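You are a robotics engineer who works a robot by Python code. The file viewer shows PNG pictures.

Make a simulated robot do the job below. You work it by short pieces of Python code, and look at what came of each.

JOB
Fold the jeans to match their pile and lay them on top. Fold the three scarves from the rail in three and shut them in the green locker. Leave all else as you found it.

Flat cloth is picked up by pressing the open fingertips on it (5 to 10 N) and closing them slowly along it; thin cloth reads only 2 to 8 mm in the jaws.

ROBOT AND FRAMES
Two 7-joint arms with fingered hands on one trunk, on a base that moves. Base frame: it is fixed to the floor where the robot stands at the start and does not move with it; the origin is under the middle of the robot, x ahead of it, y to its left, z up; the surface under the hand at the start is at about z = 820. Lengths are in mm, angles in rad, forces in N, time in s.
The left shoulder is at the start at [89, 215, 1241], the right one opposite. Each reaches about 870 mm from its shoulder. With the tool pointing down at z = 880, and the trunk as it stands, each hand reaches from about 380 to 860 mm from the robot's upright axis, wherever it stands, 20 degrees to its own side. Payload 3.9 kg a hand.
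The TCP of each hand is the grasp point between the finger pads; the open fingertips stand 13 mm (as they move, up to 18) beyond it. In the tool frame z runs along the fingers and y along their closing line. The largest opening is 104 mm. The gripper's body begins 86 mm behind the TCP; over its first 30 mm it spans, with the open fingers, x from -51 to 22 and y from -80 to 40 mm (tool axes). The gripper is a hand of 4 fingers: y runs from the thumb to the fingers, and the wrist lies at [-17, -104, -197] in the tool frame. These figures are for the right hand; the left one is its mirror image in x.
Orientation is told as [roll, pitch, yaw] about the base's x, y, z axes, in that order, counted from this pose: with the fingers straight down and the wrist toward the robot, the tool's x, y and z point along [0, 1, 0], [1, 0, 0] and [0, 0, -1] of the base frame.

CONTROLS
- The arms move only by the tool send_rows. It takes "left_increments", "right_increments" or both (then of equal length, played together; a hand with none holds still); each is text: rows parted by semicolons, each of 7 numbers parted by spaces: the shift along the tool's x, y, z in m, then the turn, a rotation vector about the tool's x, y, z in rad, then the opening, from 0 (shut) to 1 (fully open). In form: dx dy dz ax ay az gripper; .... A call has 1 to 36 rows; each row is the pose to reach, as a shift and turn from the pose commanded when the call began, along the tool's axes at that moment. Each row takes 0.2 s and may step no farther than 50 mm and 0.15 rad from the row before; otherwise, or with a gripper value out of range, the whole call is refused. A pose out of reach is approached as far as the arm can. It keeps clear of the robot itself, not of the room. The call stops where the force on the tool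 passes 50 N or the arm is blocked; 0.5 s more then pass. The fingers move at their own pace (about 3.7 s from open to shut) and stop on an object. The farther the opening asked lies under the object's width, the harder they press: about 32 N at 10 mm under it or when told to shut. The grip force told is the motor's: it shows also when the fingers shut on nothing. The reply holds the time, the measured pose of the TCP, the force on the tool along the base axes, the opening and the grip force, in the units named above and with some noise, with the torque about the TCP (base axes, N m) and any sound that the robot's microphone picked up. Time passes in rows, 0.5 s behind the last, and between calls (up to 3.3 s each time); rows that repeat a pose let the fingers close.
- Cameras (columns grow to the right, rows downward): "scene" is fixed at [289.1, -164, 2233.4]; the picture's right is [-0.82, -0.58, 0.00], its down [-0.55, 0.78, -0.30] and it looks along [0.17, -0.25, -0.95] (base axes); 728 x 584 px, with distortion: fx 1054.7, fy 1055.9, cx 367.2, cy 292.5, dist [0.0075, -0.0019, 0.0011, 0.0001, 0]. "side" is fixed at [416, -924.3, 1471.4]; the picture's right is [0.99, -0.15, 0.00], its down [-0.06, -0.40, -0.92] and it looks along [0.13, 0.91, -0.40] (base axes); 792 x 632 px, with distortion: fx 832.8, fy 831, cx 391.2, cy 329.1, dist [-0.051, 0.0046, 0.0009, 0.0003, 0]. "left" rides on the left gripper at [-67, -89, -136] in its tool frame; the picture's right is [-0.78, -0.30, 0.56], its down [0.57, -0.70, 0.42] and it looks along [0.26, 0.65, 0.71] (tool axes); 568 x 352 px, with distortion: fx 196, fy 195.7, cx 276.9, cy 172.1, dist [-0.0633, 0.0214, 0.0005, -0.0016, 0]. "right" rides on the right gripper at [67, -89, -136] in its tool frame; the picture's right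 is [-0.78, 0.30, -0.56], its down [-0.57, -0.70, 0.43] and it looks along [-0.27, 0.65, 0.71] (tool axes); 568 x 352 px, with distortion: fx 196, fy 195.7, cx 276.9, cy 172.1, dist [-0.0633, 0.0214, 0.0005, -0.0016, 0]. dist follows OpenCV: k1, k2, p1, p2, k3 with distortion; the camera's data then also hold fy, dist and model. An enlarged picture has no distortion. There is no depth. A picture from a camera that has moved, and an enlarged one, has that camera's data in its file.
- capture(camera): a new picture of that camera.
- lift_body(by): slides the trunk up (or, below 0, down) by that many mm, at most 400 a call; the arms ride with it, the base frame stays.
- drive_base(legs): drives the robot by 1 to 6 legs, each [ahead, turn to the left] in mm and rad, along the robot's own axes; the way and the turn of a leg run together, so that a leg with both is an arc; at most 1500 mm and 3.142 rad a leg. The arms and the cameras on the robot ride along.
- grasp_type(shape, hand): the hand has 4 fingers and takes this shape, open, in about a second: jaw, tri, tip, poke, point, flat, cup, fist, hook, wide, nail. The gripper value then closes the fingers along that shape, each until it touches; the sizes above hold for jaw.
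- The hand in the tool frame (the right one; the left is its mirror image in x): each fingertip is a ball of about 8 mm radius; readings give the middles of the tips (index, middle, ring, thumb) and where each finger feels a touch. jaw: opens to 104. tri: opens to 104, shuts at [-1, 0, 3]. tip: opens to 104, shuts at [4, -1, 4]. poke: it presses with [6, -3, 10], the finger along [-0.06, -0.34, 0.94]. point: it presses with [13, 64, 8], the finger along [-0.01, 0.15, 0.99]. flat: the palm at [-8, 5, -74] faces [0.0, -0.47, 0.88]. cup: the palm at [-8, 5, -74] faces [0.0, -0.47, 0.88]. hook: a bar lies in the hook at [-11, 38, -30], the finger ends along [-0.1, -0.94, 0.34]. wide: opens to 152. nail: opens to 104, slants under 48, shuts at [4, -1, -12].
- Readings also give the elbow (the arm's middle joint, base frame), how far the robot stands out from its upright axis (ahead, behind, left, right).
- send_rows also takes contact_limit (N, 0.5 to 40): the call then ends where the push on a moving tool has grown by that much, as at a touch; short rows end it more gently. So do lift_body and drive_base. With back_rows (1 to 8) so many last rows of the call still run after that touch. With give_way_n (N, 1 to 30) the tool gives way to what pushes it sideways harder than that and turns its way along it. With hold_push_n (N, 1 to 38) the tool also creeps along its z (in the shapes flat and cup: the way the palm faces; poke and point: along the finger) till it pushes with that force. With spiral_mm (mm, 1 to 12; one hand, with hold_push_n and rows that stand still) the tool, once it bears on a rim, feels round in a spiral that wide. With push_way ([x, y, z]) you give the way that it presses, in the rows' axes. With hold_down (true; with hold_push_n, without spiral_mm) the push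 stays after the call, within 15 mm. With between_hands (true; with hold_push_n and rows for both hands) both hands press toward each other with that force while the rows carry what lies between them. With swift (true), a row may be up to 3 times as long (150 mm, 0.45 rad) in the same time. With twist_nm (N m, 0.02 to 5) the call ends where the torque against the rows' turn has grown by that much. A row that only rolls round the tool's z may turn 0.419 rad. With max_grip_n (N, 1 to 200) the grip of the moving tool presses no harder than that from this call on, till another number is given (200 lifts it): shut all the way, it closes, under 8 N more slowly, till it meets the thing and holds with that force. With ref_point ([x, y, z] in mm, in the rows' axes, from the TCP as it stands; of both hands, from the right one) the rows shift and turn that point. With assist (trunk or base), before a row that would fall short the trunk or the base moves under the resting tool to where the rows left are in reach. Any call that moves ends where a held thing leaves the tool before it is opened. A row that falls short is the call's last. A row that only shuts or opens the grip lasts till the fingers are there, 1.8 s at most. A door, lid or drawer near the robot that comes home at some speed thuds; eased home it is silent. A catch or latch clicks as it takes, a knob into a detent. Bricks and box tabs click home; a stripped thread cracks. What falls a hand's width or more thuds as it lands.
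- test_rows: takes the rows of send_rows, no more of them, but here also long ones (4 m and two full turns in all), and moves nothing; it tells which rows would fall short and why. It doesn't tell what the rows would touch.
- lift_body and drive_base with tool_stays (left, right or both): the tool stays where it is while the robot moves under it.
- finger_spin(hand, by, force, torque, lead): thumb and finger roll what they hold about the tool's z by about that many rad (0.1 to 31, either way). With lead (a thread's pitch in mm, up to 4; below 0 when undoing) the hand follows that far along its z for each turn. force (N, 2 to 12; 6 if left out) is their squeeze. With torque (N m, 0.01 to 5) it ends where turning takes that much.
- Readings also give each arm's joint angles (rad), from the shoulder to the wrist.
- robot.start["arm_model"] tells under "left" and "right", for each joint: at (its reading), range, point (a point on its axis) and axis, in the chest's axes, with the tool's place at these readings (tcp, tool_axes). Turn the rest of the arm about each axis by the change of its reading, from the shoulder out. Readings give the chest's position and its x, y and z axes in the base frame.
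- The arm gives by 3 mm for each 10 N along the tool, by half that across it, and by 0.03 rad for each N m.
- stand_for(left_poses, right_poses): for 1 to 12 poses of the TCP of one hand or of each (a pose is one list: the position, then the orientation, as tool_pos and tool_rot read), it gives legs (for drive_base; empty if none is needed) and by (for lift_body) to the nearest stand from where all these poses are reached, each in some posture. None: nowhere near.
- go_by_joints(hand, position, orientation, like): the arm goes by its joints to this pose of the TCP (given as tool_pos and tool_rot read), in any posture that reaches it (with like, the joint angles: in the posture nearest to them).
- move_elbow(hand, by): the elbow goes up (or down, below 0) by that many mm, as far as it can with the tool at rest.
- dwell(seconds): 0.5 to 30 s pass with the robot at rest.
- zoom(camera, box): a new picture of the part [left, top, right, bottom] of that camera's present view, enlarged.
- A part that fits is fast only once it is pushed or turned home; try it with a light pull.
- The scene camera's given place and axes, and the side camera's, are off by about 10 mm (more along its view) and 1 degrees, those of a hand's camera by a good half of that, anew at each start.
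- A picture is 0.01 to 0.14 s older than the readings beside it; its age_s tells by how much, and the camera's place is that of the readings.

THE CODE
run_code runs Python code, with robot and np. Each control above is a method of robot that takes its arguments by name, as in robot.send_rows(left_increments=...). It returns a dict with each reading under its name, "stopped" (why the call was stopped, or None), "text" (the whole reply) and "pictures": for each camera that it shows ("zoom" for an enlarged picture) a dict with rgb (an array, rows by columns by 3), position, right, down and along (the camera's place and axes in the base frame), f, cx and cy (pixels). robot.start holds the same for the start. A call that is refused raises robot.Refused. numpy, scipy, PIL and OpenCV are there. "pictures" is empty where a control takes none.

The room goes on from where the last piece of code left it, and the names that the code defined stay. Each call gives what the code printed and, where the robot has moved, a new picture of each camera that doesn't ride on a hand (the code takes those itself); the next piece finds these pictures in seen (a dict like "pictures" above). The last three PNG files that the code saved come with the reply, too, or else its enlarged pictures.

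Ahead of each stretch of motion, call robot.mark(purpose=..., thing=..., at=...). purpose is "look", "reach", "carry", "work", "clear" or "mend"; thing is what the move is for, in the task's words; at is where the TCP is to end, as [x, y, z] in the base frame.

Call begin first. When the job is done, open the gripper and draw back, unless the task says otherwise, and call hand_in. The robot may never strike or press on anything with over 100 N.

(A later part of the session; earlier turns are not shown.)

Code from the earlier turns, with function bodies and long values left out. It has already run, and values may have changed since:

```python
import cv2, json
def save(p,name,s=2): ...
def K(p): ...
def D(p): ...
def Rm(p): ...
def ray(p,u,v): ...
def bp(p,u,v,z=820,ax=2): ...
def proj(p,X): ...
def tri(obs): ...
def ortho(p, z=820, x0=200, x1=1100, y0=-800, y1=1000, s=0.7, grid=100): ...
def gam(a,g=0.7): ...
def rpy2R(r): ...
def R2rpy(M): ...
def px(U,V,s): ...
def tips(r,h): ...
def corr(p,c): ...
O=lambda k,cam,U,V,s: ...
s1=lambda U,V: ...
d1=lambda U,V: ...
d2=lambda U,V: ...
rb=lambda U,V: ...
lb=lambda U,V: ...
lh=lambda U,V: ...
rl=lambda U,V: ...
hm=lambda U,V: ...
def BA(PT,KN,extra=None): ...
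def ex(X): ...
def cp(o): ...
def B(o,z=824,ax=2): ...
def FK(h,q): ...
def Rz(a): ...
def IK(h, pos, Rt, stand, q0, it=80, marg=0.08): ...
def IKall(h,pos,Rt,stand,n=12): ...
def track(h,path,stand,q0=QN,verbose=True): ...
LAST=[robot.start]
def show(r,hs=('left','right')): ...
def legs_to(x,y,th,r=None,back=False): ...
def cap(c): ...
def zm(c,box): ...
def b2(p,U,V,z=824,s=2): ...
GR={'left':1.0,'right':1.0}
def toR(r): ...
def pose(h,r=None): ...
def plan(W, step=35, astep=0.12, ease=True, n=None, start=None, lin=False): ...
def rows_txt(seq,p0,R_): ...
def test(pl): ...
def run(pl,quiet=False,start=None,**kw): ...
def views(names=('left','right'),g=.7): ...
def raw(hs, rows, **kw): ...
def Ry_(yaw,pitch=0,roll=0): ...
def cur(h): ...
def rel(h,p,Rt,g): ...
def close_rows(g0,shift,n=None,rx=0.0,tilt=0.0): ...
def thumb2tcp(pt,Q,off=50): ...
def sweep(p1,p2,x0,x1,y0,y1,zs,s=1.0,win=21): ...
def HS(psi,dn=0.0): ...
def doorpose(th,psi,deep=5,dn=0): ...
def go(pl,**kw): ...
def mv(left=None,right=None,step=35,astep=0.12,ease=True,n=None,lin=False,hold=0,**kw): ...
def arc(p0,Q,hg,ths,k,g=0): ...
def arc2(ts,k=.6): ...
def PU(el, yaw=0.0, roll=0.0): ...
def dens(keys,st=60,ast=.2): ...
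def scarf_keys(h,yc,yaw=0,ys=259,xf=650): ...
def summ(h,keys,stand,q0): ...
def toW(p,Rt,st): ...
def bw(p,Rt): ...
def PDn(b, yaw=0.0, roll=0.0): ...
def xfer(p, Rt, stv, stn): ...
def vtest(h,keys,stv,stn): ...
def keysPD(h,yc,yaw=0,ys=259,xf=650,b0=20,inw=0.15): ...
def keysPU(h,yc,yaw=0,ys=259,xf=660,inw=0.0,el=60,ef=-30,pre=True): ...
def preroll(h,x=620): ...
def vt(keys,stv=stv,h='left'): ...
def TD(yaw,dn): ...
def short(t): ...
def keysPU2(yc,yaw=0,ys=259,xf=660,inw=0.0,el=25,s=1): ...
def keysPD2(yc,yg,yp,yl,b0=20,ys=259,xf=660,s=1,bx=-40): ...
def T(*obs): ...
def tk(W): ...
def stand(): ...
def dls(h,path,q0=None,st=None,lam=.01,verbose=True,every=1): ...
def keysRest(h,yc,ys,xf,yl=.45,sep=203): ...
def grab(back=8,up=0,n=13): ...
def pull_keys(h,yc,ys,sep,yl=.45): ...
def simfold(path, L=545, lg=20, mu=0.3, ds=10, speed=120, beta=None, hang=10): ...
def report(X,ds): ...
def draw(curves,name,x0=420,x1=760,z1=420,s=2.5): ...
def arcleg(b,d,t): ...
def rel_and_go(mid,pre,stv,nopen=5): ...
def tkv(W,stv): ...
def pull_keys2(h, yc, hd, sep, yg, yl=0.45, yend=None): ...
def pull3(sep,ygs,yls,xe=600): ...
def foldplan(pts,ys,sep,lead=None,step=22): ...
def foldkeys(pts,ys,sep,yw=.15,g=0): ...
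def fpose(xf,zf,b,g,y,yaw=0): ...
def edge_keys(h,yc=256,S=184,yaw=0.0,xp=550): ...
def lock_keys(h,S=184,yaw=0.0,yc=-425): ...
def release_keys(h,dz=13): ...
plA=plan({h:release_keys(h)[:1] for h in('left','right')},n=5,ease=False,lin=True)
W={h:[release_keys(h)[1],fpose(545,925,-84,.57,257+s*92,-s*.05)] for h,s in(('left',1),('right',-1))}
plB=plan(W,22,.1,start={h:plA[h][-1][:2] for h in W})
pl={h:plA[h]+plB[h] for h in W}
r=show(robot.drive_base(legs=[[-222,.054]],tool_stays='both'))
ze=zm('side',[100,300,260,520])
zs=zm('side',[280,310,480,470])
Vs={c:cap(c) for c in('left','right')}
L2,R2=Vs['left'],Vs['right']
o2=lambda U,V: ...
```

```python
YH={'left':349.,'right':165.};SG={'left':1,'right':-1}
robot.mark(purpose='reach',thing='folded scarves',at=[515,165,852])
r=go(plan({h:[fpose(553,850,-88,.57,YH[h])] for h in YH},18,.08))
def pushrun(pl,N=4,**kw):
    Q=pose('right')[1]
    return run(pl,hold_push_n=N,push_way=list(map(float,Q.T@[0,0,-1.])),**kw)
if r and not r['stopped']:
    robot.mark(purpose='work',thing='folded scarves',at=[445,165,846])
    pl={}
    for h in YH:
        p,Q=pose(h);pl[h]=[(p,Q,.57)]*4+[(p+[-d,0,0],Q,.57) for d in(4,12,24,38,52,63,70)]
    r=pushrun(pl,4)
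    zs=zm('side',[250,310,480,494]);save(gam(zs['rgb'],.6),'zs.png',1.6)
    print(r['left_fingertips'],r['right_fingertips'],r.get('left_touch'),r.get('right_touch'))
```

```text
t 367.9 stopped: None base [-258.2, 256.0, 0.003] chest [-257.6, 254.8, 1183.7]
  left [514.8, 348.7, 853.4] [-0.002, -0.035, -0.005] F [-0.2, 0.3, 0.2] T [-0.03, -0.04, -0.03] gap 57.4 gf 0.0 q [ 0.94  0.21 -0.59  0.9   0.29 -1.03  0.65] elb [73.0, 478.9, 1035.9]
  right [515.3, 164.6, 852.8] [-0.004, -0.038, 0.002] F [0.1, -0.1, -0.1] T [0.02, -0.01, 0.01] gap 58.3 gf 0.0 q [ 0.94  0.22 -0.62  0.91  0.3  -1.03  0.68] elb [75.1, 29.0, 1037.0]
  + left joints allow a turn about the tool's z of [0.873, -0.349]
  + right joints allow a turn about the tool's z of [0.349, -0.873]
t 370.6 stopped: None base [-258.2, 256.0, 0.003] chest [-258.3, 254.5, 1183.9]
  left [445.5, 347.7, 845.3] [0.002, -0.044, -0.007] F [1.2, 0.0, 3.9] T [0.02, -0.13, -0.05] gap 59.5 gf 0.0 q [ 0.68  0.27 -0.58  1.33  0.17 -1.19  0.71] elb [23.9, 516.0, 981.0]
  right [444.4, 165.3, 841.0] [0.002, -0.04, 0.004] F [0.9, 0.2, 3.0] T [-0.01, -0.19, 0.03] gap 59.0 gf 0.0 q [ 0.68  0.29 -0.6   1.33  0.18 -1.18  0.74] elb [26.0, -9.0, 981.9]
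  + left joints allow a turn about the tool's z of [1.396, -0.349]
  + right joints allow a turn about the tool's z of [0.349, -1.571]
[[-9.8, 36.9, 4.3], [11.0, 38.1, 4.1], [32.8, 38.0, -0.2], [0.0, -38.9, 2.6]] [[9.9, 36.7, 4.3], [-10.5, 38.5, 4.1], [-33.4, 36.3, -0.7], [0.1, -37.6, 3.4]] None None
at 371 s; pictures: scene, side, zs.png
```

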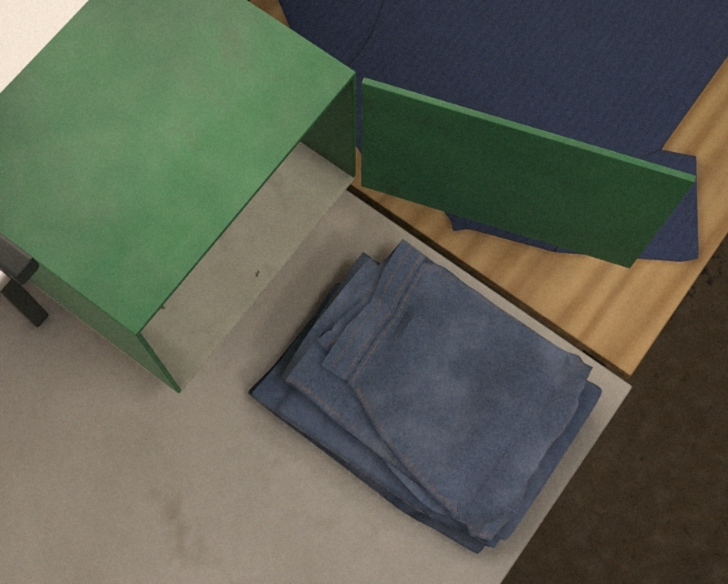

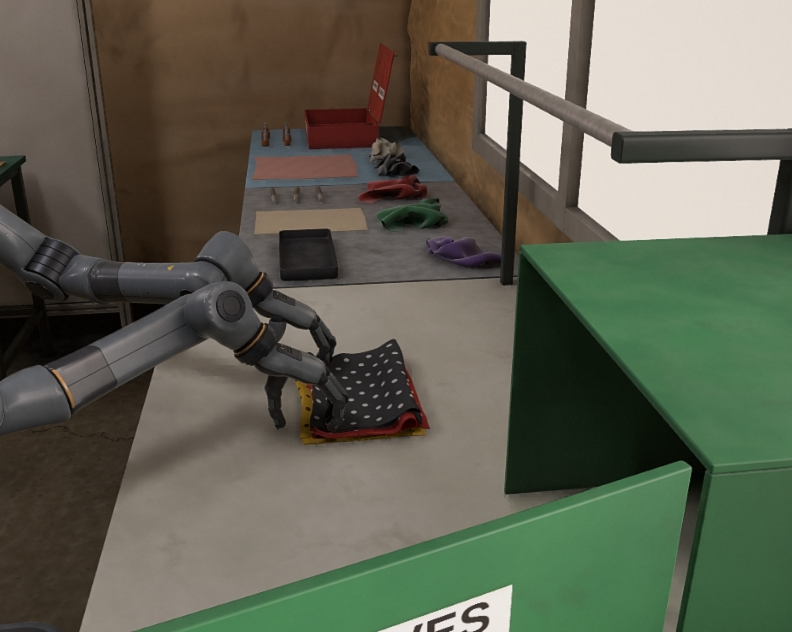

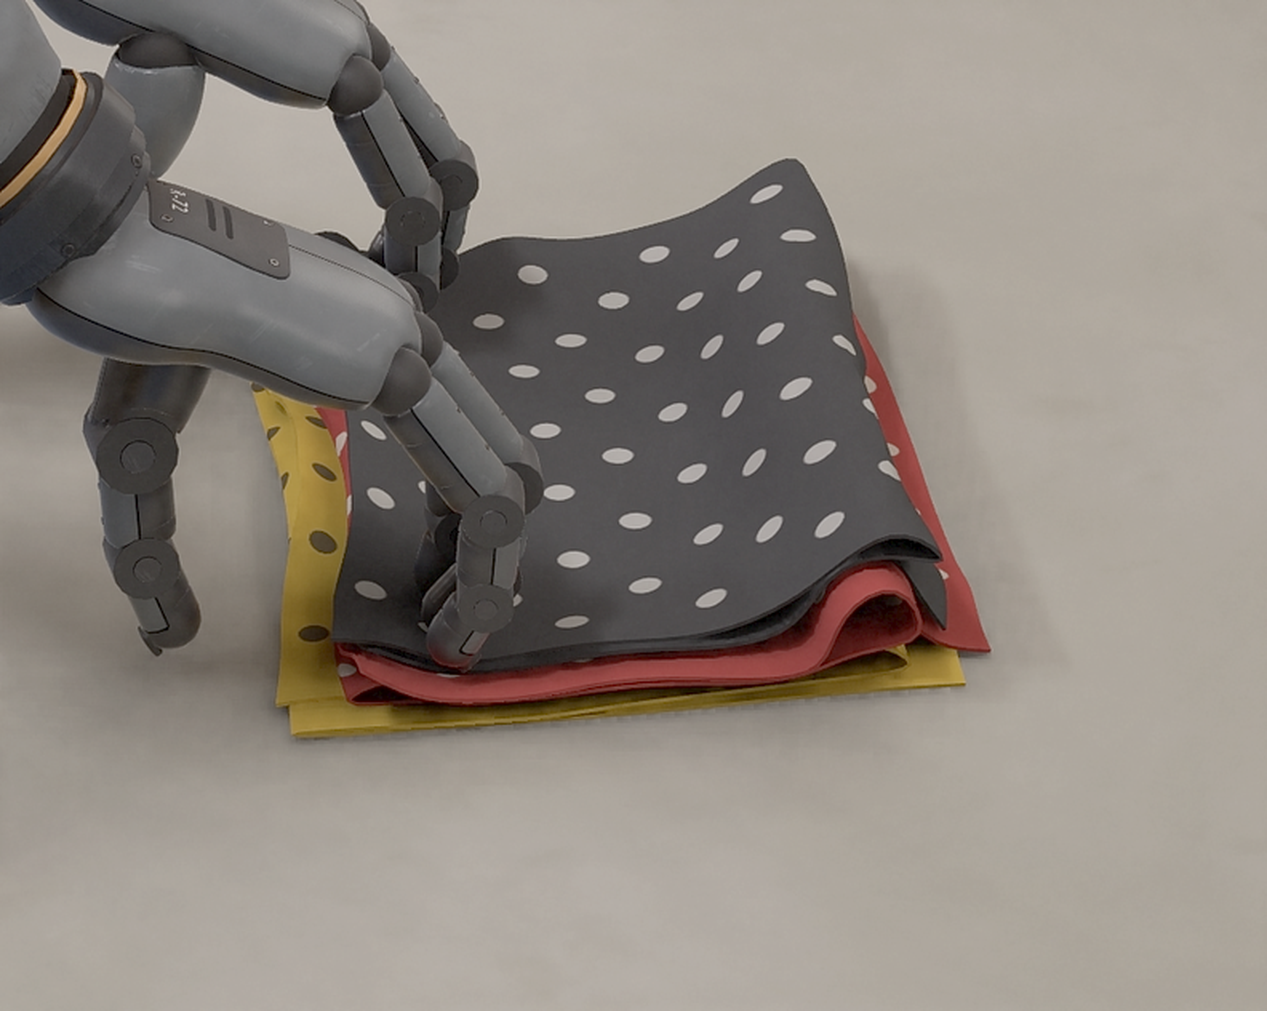

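```python
robot.mark(purpose='work',thing='folded scarves',at=[232,165,841])
pl=plan({h:[(pose(h)[0]*[0,1,1]+[232,0,0],pose(h)[1],.57)] for h in YH},20,.1)
t=robot.test_rows(**{h+'_increments':rows_txt(s,*pose(h)) for h,s in pl.items()});print(t['text'][:60])
if t['text'].startswith('every'):
    r=pushrun(pl,4)
    zs=zm('side',[90,310,330,502]);save(gam(zs['rgb'],.6),'zs.png',1.6)
    Vs={c:cap(c) for c in('left','right')};L2,R2=Vs['left'],Vs['right']
    save(gam(L2['rgb'],.6),'left.png',2.5);save(gam(R2['rgb'],.6),'right.png',2.5)
    print(proj(zs,tips(LAST[0],'right'))*1.6,tips(LAST[0],'right').round(0),tips(LAST[0],'left').round(0))
```

```text
every row is in reach
left fingertips at the last pose, as n
t 374.0 stopped: None base [-258.2, 256.0, 0.003] chest [-258.4, 254.4, 1183.8]
  left [232.4, 347.0, 844.3] [0.002, -0.044, 0.0] F [1.1, -0.4, 3.2] T [0.06, -0.15, -0.04] gap 59.3 gf 0.2 q [ 0.11  0.38 -0.7   2.13 -0.13 -1.47  0.81] elb [-132.1, 566.9, 913.1]
  right [231.8, 166.0, 839.1] [0.0, -0.042, 0.0] F [1.0, 0.2, 4.0] T [0.03, -0.18, 0.07] gap 59.0 gf 0.0 q [ 0.11  0.4  -0.71  2.13 -0.13 -1.46  0.84] elb [-129.0, -63.0, 915.1]
  + left joints allow a turn about the tool's z of [4.363, -0.349]
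  + right joints allow a turn about the tool's z of [0.349, -4.363]
[[528.105 623.877]
 [524.787 662.316]
 [512.101 688.445]
 [256.23  668.976]] [[269. 176. 836.]
 [269. 154. 836.]
 [268. 133. 841.]
 [194. 166. 834.]] [[269. 337. 842.]
 [269. 358. 842.]
 [270. 380. 846.]
 [194. 347. 840.]]
at 374 s; pictures: scene, side, zs.png, left.png, right.png
```

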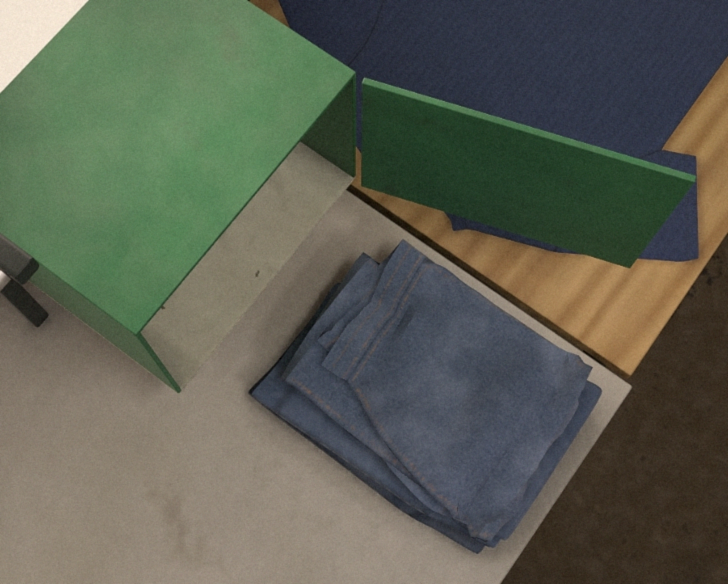

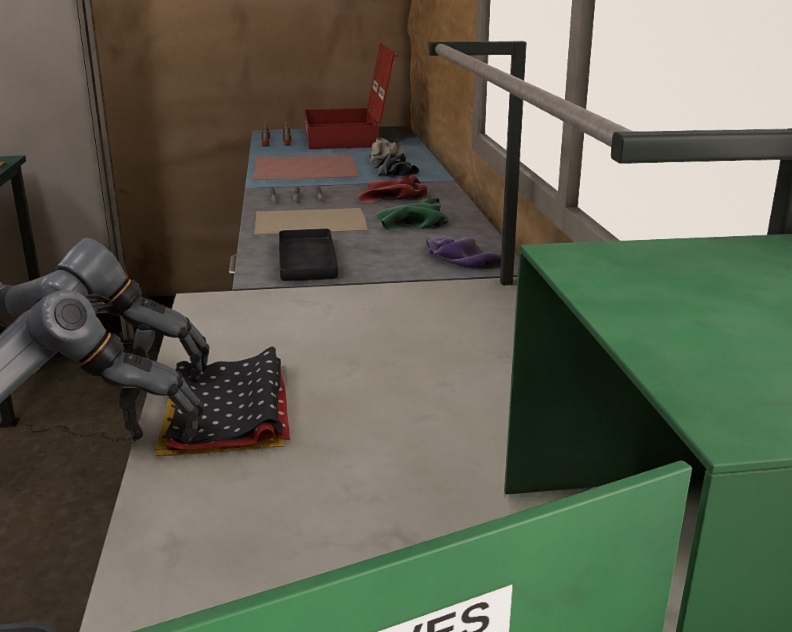

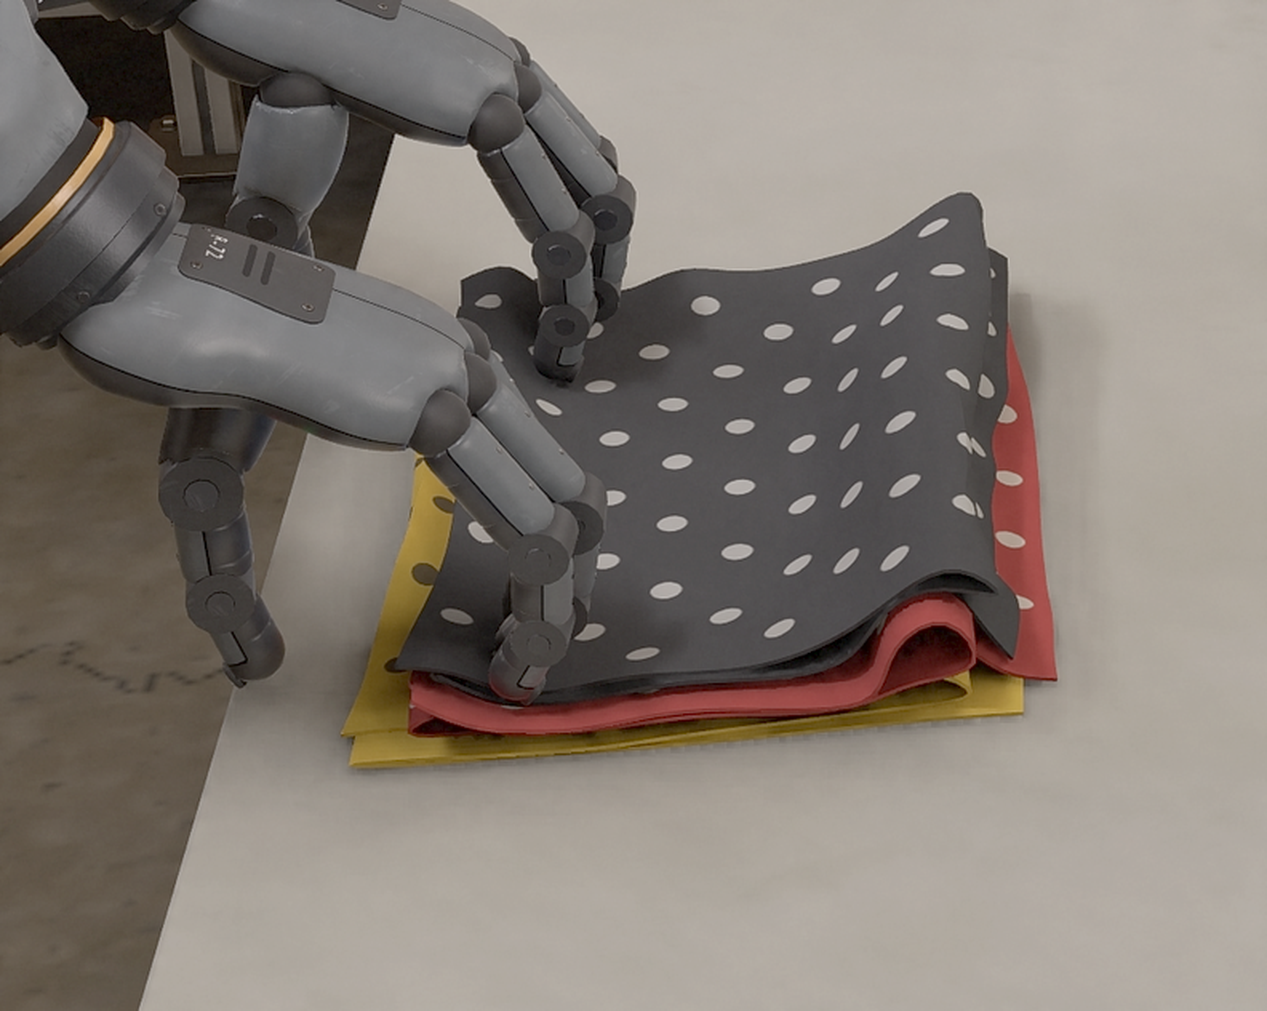

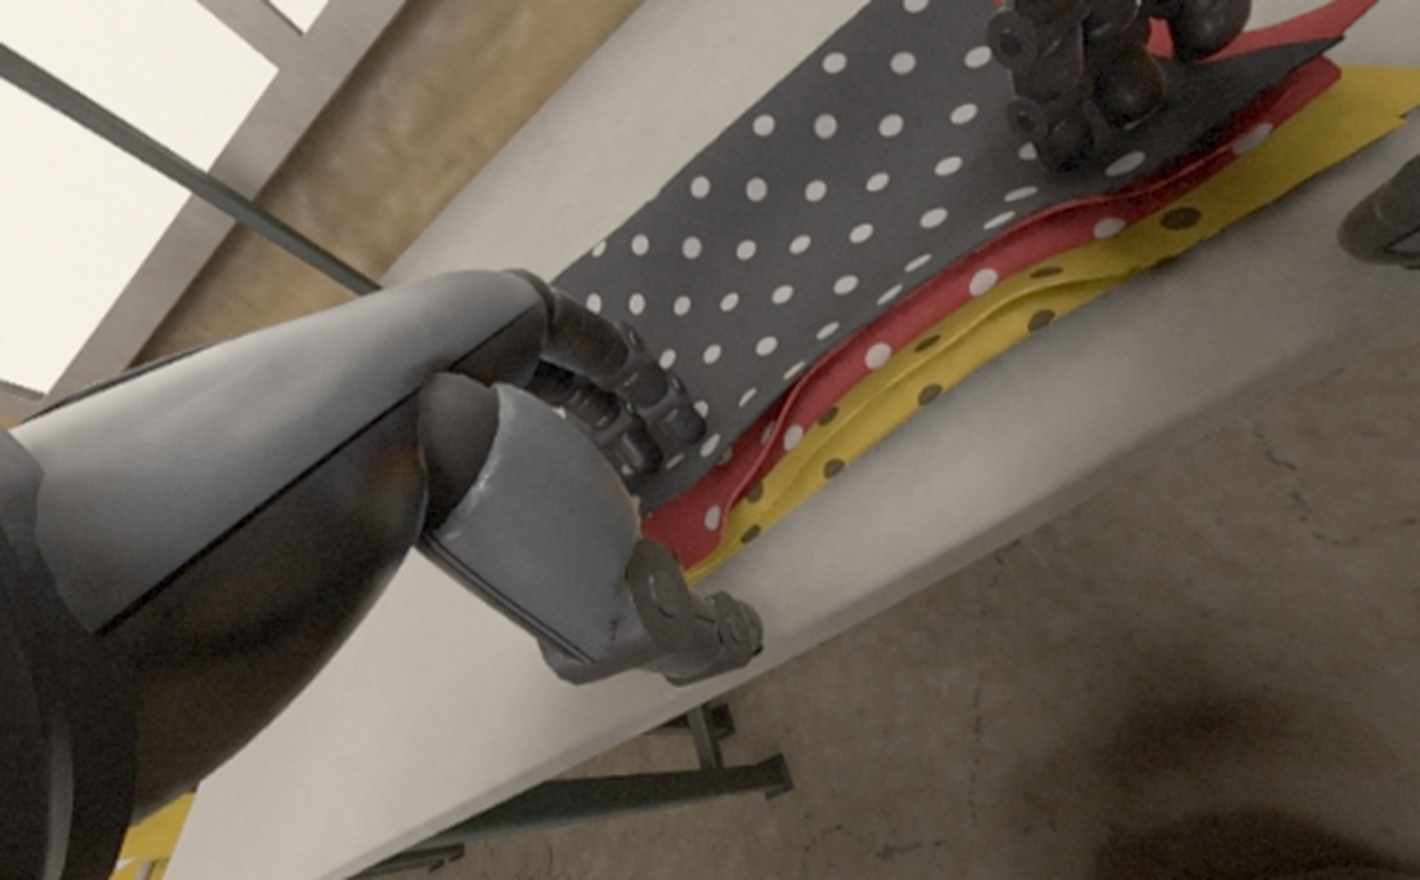

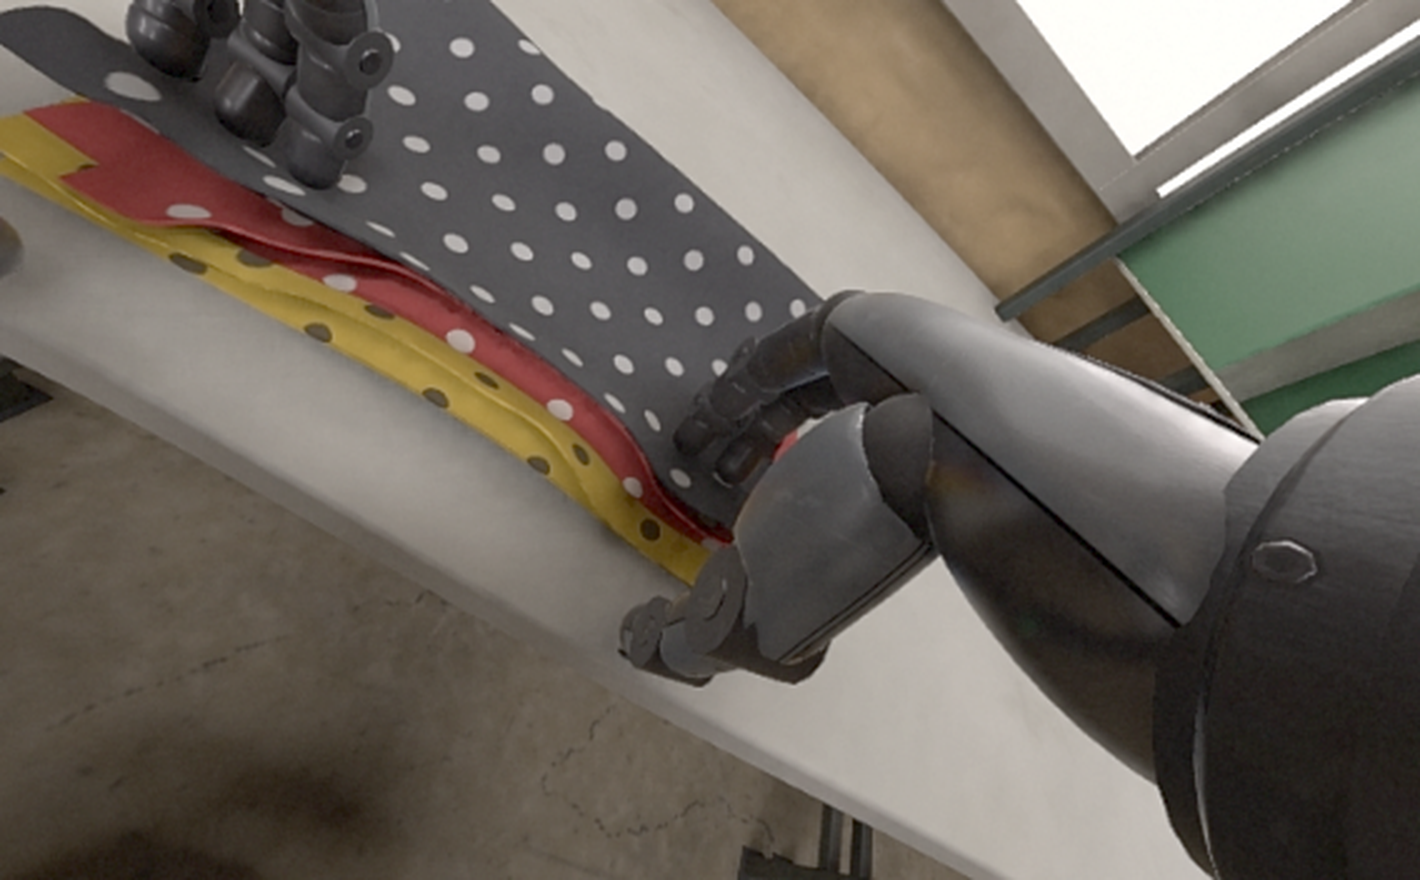

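```python
def edge_pts(p,cols,lo,hi):
    g=cv2.GaussianBlur(cv2.cvtColor(p['rgb'],cv2.COLOR_RGB2GRAY).astype(np.float32),(0,0),1.0)
    return g
for nm,p,pts_ in(('L',L2,((560,722),(900,567),(1100,462),(1250,372))),('R',R2,((100,385),(300,492),(500,603),(800,762)))):
    print(nm,[bp(p,*px(u,v,2.5),821).round(0) for u,v in pts_])
for p,nm in((L2,'oL.png'),(R2,'oR.png')):
    save(ortho(p,821,150,330,100,420,3.5,10),nm,1)
print('side',[bp(zs,*px(u,v,1.6),823).round(0) for u,v in((393,135),(290,500),(228,700),(140,1005))],'yellow',bp(zs,*px(350,766,1.6),825).round(0),'thumb',bp(zs,*px(250,650,1.6),166,1).round(0))
```

```text
L [array([201., 437., 821.]), array([191., 299., 821.]), array([189., 242., 821.]), array([190., 204., 821.])]
R [array([186., 316., 821.]), array([186., 268., 821.]), array([186., 208., 821.]), array([184.,  86., 821.])]
side [array([191., 560., 823.]), array([188., 286., 823.]), array([185., 169., 823.]), array([183.,  23., 823.])] yellow [223. 126. 825.] thumb [193. 166. 841.]
at 374 s; pictures: oL.png, oR.png
```

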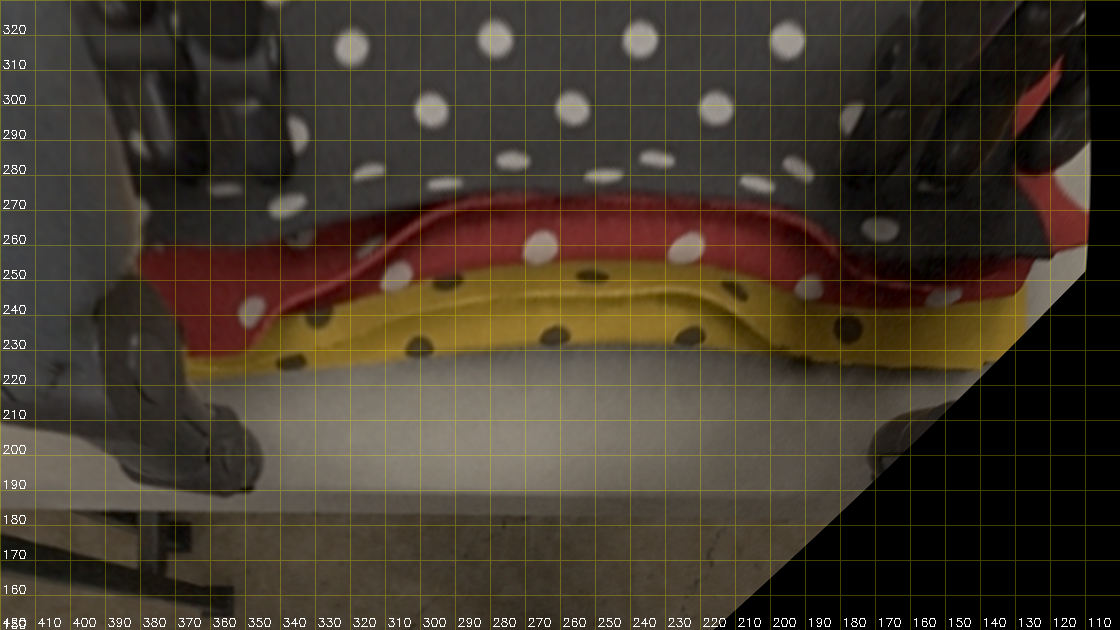

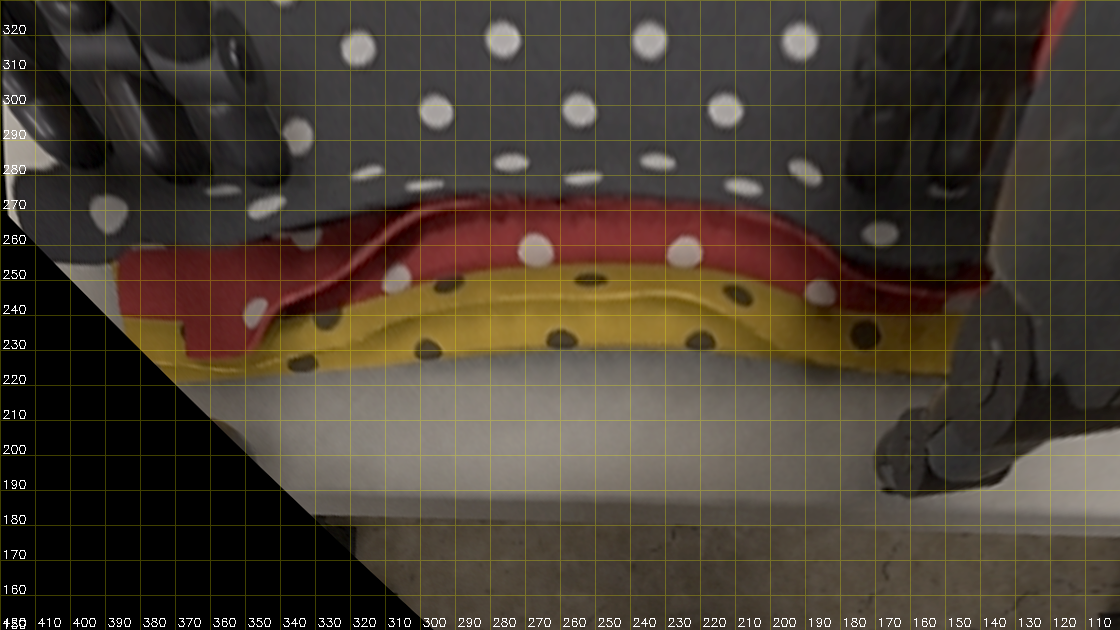

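```python
z1=zm('right',[0,0,170,120]);save(gam(z1['rgb'],.45),'z1.png',2.2)
z2=zm('left',[398,0,568,120]);save(gam(z2['rgb'],.45),'z2.png',2.2)
z3=zm('side',[145,340,245,470]);save(gam(z3['rgb'],.45),'z3.png',1.6)
```

```text
at 374 s; pictures: z1.png, z2.png, z3.png
```

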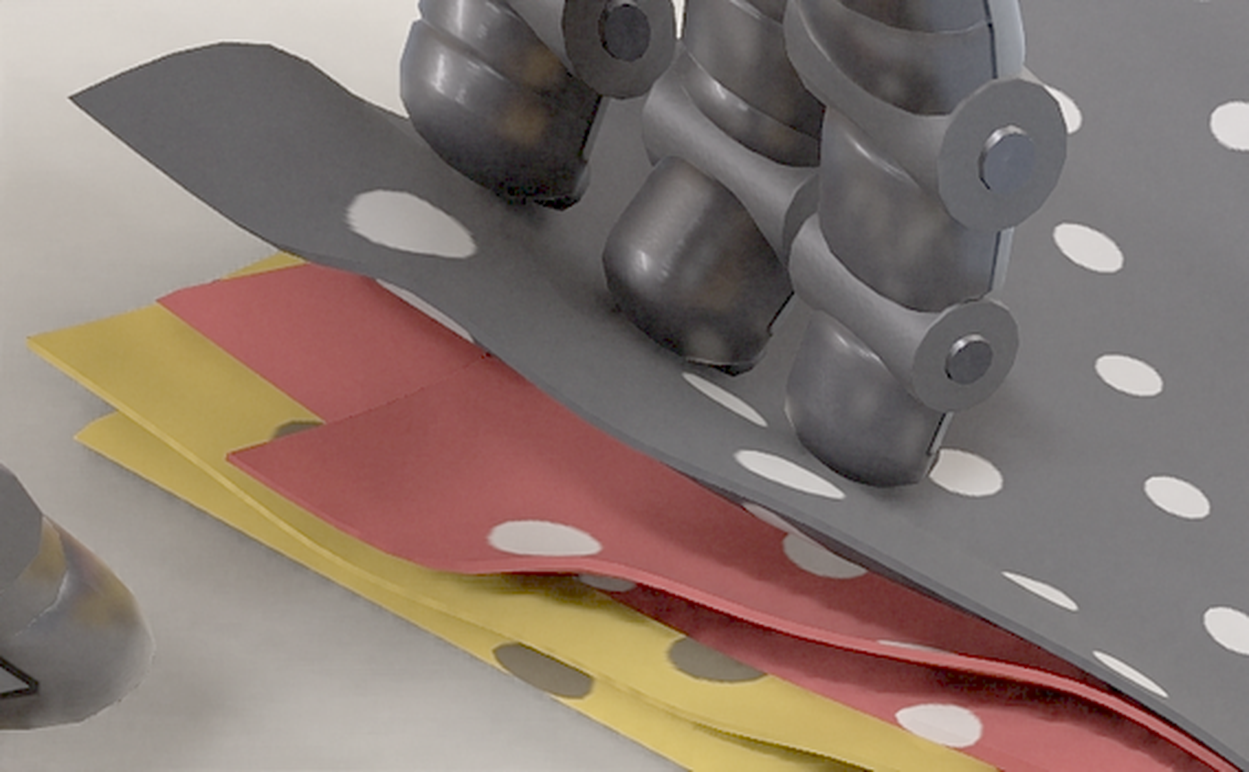

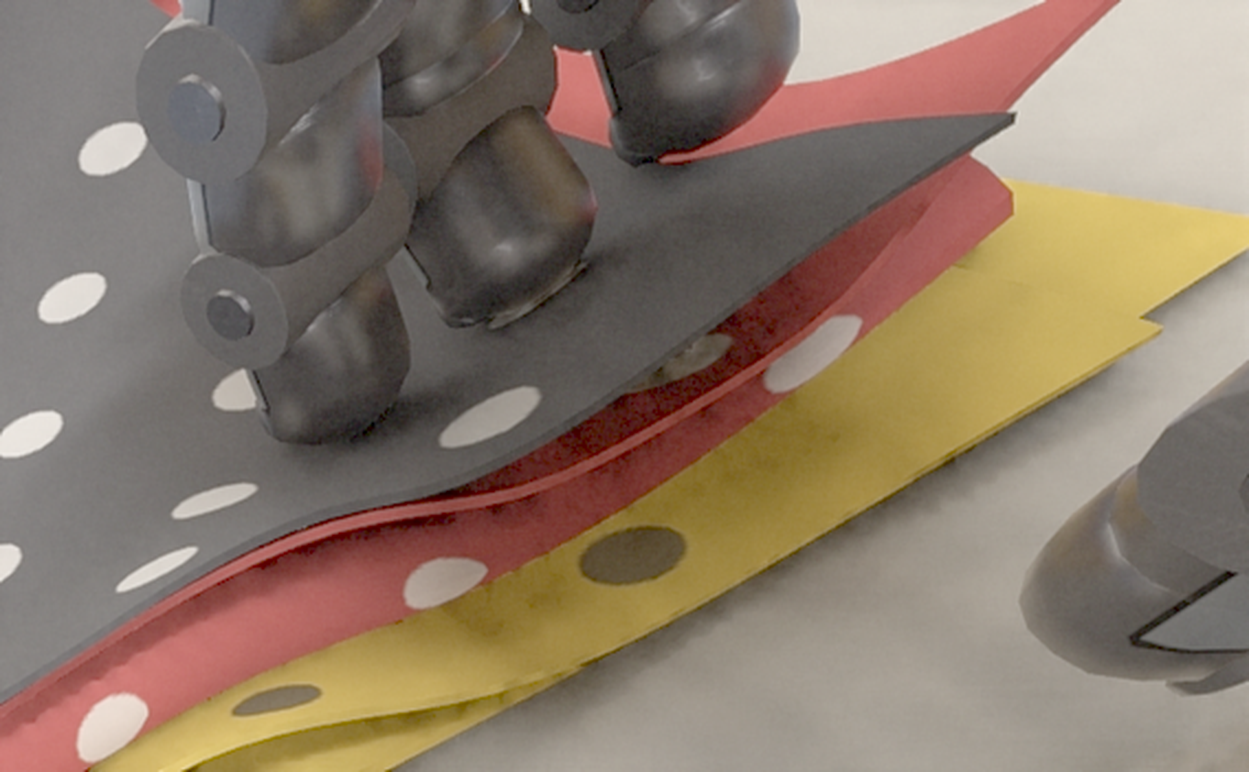

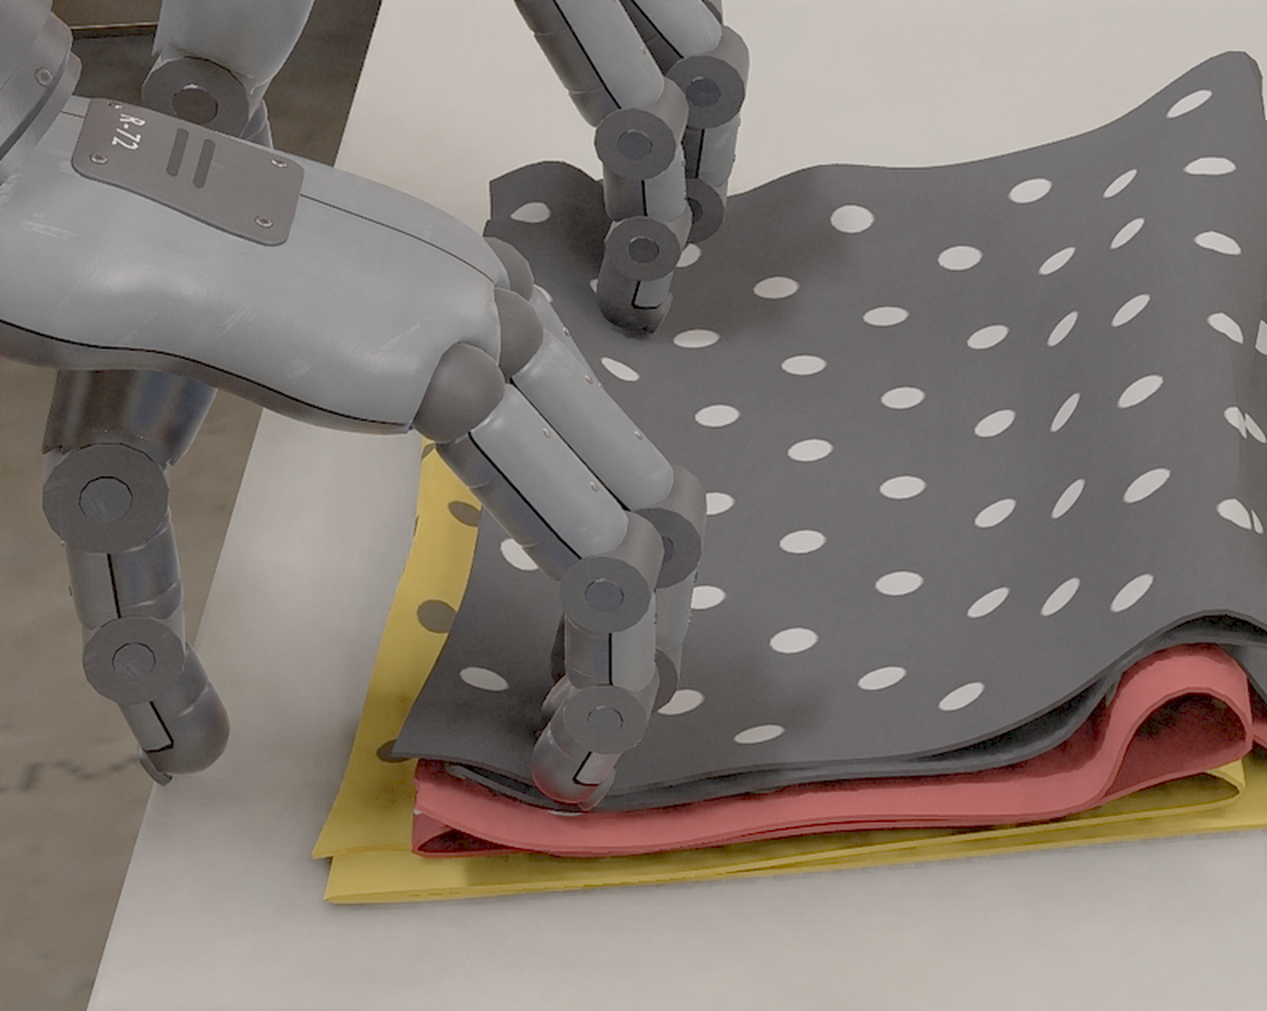

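```python
XEH={'left':190.,'right':186.}
def edge_rows(keys,ns):
    pl={}
    for h in YH:
        f=tips(LAST[0],h)[:2].mean(0);p,Q=pose(h);b0=np.degrees(np.arcsin(Q[2,2]));D0=16+104*GR[h]
        K_=np.array([(f[0]-XEH[h],b0,D0)]+list(keys),float);tt=np.r_[0,np.cumsum(ns)];rows=[]
        p00=fpose(f[0],f[2],b0,GR[h],p[1])[0]
        for i in range(1,tt[-1]+1):
            dx,b,D_=[np.interp(i,tt,K_[:,j]) for j in range(3)];g=(D_-16)/104
            P_,Q_,_=fpose(XEH[h]+dx,f[2],b,g,p[1]);rows.append((P_+(p-p00),Q_,g))
        pl[h]=rows
    return pl
pl=edge_rows([(57,-86,75.3),(44,-64,68),(31,-48,64),(18,-41,51)],[2,4,3,4])
for p,Q,g in pl['right']: print(p.round(0),round(g,2),'thumb',(p+Q@[0,-9-51*g,3]).round(0))
for h in pl: dls(h,[a[:2] for a in pl[h]],every=4)
t=robot.test_rows(**{h+'_increments':rows_txt(s,*pose(h)) for h,s in pl.items()});print(t['text'][:200])
```

```text
[219. 166. 839.] 0.57 thumb [181. 166. 833.]
[206. 166. 838.] 0.57 thumb [168. 166. 832.]
[203. 166. 835.] 0.55 thumb [167. 166. 825.]
[201. 166. 831.] 0.54 thumb [167. 166. 819.]
[200. 166. 828.] 0.52 thumb [168. 166. 813.]
[198. 166. 825.] 0.5 thumb [169. 166. 808.]
[196. 166. 823.] 0.49 thumb [168. 166. 803.]
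[193. 166. 820.] 0.47 thumb [168. 166. 798.]
[191. 166. 818.] 0.46 thumb [169. 166. 794.]
[190. 166. 819.] 0.43 thumb [169. 166. 795.]
[188. 166. 819.] 0.4 thumb [170. 166. 796.]
[186. 166. 819.] 0.37 thumb [170. 166. 797.]
[185. 166. 820.] 0.34 thumb [170. 166. 798.]
   l [221. 347. 844.] e0 [ 0.07  0.39 -0.71  2.16 -0.16 -1.46  0.82] elb [-144.  571.  912.] wr [ 106.  364. 1034.] ax6z -0.47
   l [204. 347. 833.] e0 [-0.13  0.49 -0.82  2.17 -0.6  -1.1   1.05] elb [-210.  595.  919.] wr [ 37. 364. 981.] ax6z -0.73
   l [195. 347. 824.] e0 [-0.28  0.54 -0.81  1.97 -1.32 -0.8   1.64] elb [-255.  605.  930.] wr [-14. 364. 900.] ax6z -0.98
   l [189. 347. 825.] e0 [-0.27  0.58 -0.83  1.91 -1.54 -0.84  1.87] elb [-252.  615.  935.] wr [-28. 364. 875.] ax6z -0.95
   r [219. 166. 839.] e0 [ 0.07  0.42 -0.74  2.16 -0.16 -1.45  0.86] elb [-142.  -67.  914.] wr [ 103.  149. 1029.] ax6z 0.49
   r [200. 166. 828.] e0 [-0.13  0.52 -0.84  2.16 -0.61 -1.11  1.09] elb [-207.  -91.  921.] wr [ 33. 149. 976.] ax6z 0.75
   r [191. 166. 818.] e0 [-0.26  0.56 -0.85  1.96 -1.33 -0.84  1.68] elb [-247. -103.  933.] wr [-18. 149. 894.] ax6z 0.98
   r [185. 166. 820.] e0 [-0.25  0.6  -0.87  1.9  -1.53 -0.89  1.89] elb [-244. -111.  937.] wr [-32. 149. 870.] ax6z 0.95
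every row is in reach
left fingertips at the last pose, as now bent (base frame): [[215.0, 337.0, 848.0], [215.0, 358.0, 848.0], [213.0, 380.0, 852.0], [164.0, 347.0, 792.0]]
right fingertips at the l
at 374 s; pictures: scene, side
```

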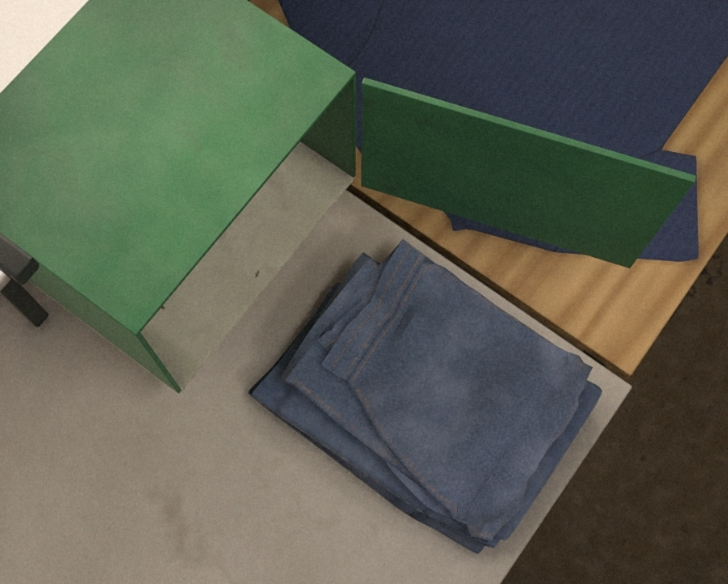

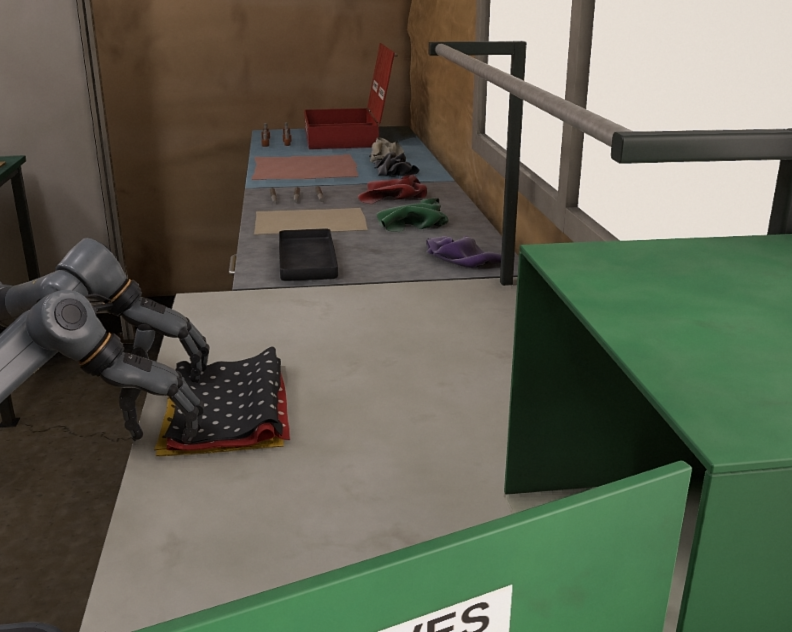

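```python
robot.mark(purpose='reach',thing='folded scarves',at=[185,166,820])
r=pushrun(pl,3.5)
zs=zm('side',[60,340,260,500]);save(gam(zs['rgb'],.5),'zs.png',1.6)
Vs={c:cap(c) for c in('left','right')};L2,R2=Vs['left'],Vs['right']
save(gam(L2['rgb'],.55),'left.png',2.5);save(gam(R2['rgb'],.55),'right.png',2.5)
print(tips(LAST[0],'right').round(0),tips(LAST[0],'left').round(0))
```

```text
t 377.1 stopped: None base [-258.2, 256.0, 0.003] chest [-258.0, 254.4, 1183.8]
  left [190.3, 346.7, 822.3] [0.002, -0.843, -0.005] F [0.6, 0.1, 1.4] T [0.03, -0.03, -0.04] gap 36.0 gf 0.0 q [-0.28  0.57 -0.82  1.91 -1.53 -0.82  1.86] elb [-254.0, 613.1, 933.9]
  right [187.6, 166.1, 818.0] [-0.003, -0.855, 0.0] F [3.0, -0.5, 2.8] T [0.03, -0.02, 0.17] gap 37.0 gf 0.0 q [-0.25  0.59 -0.87  1.89 -1.53 -0.88  1.88] elb [-243.1, -108.9, 935.1]
  + left joints allow a turn about the tool's z of [3.665, -0.698]
  + right joints allow a turn about the tool's z of [0.698, -3.665]
[[209. 175. 836.]
 [209. 156. 836.]
 [205. 135. 836.]
 [174. 166. 800.]] [[210. 338. 839.]
 [212. 358. 841.]
 [208. 378. 840.]
 [176. 346. 803.]]
at 377 s; pictures: scene, side, zs.png, left.png, right.png
```

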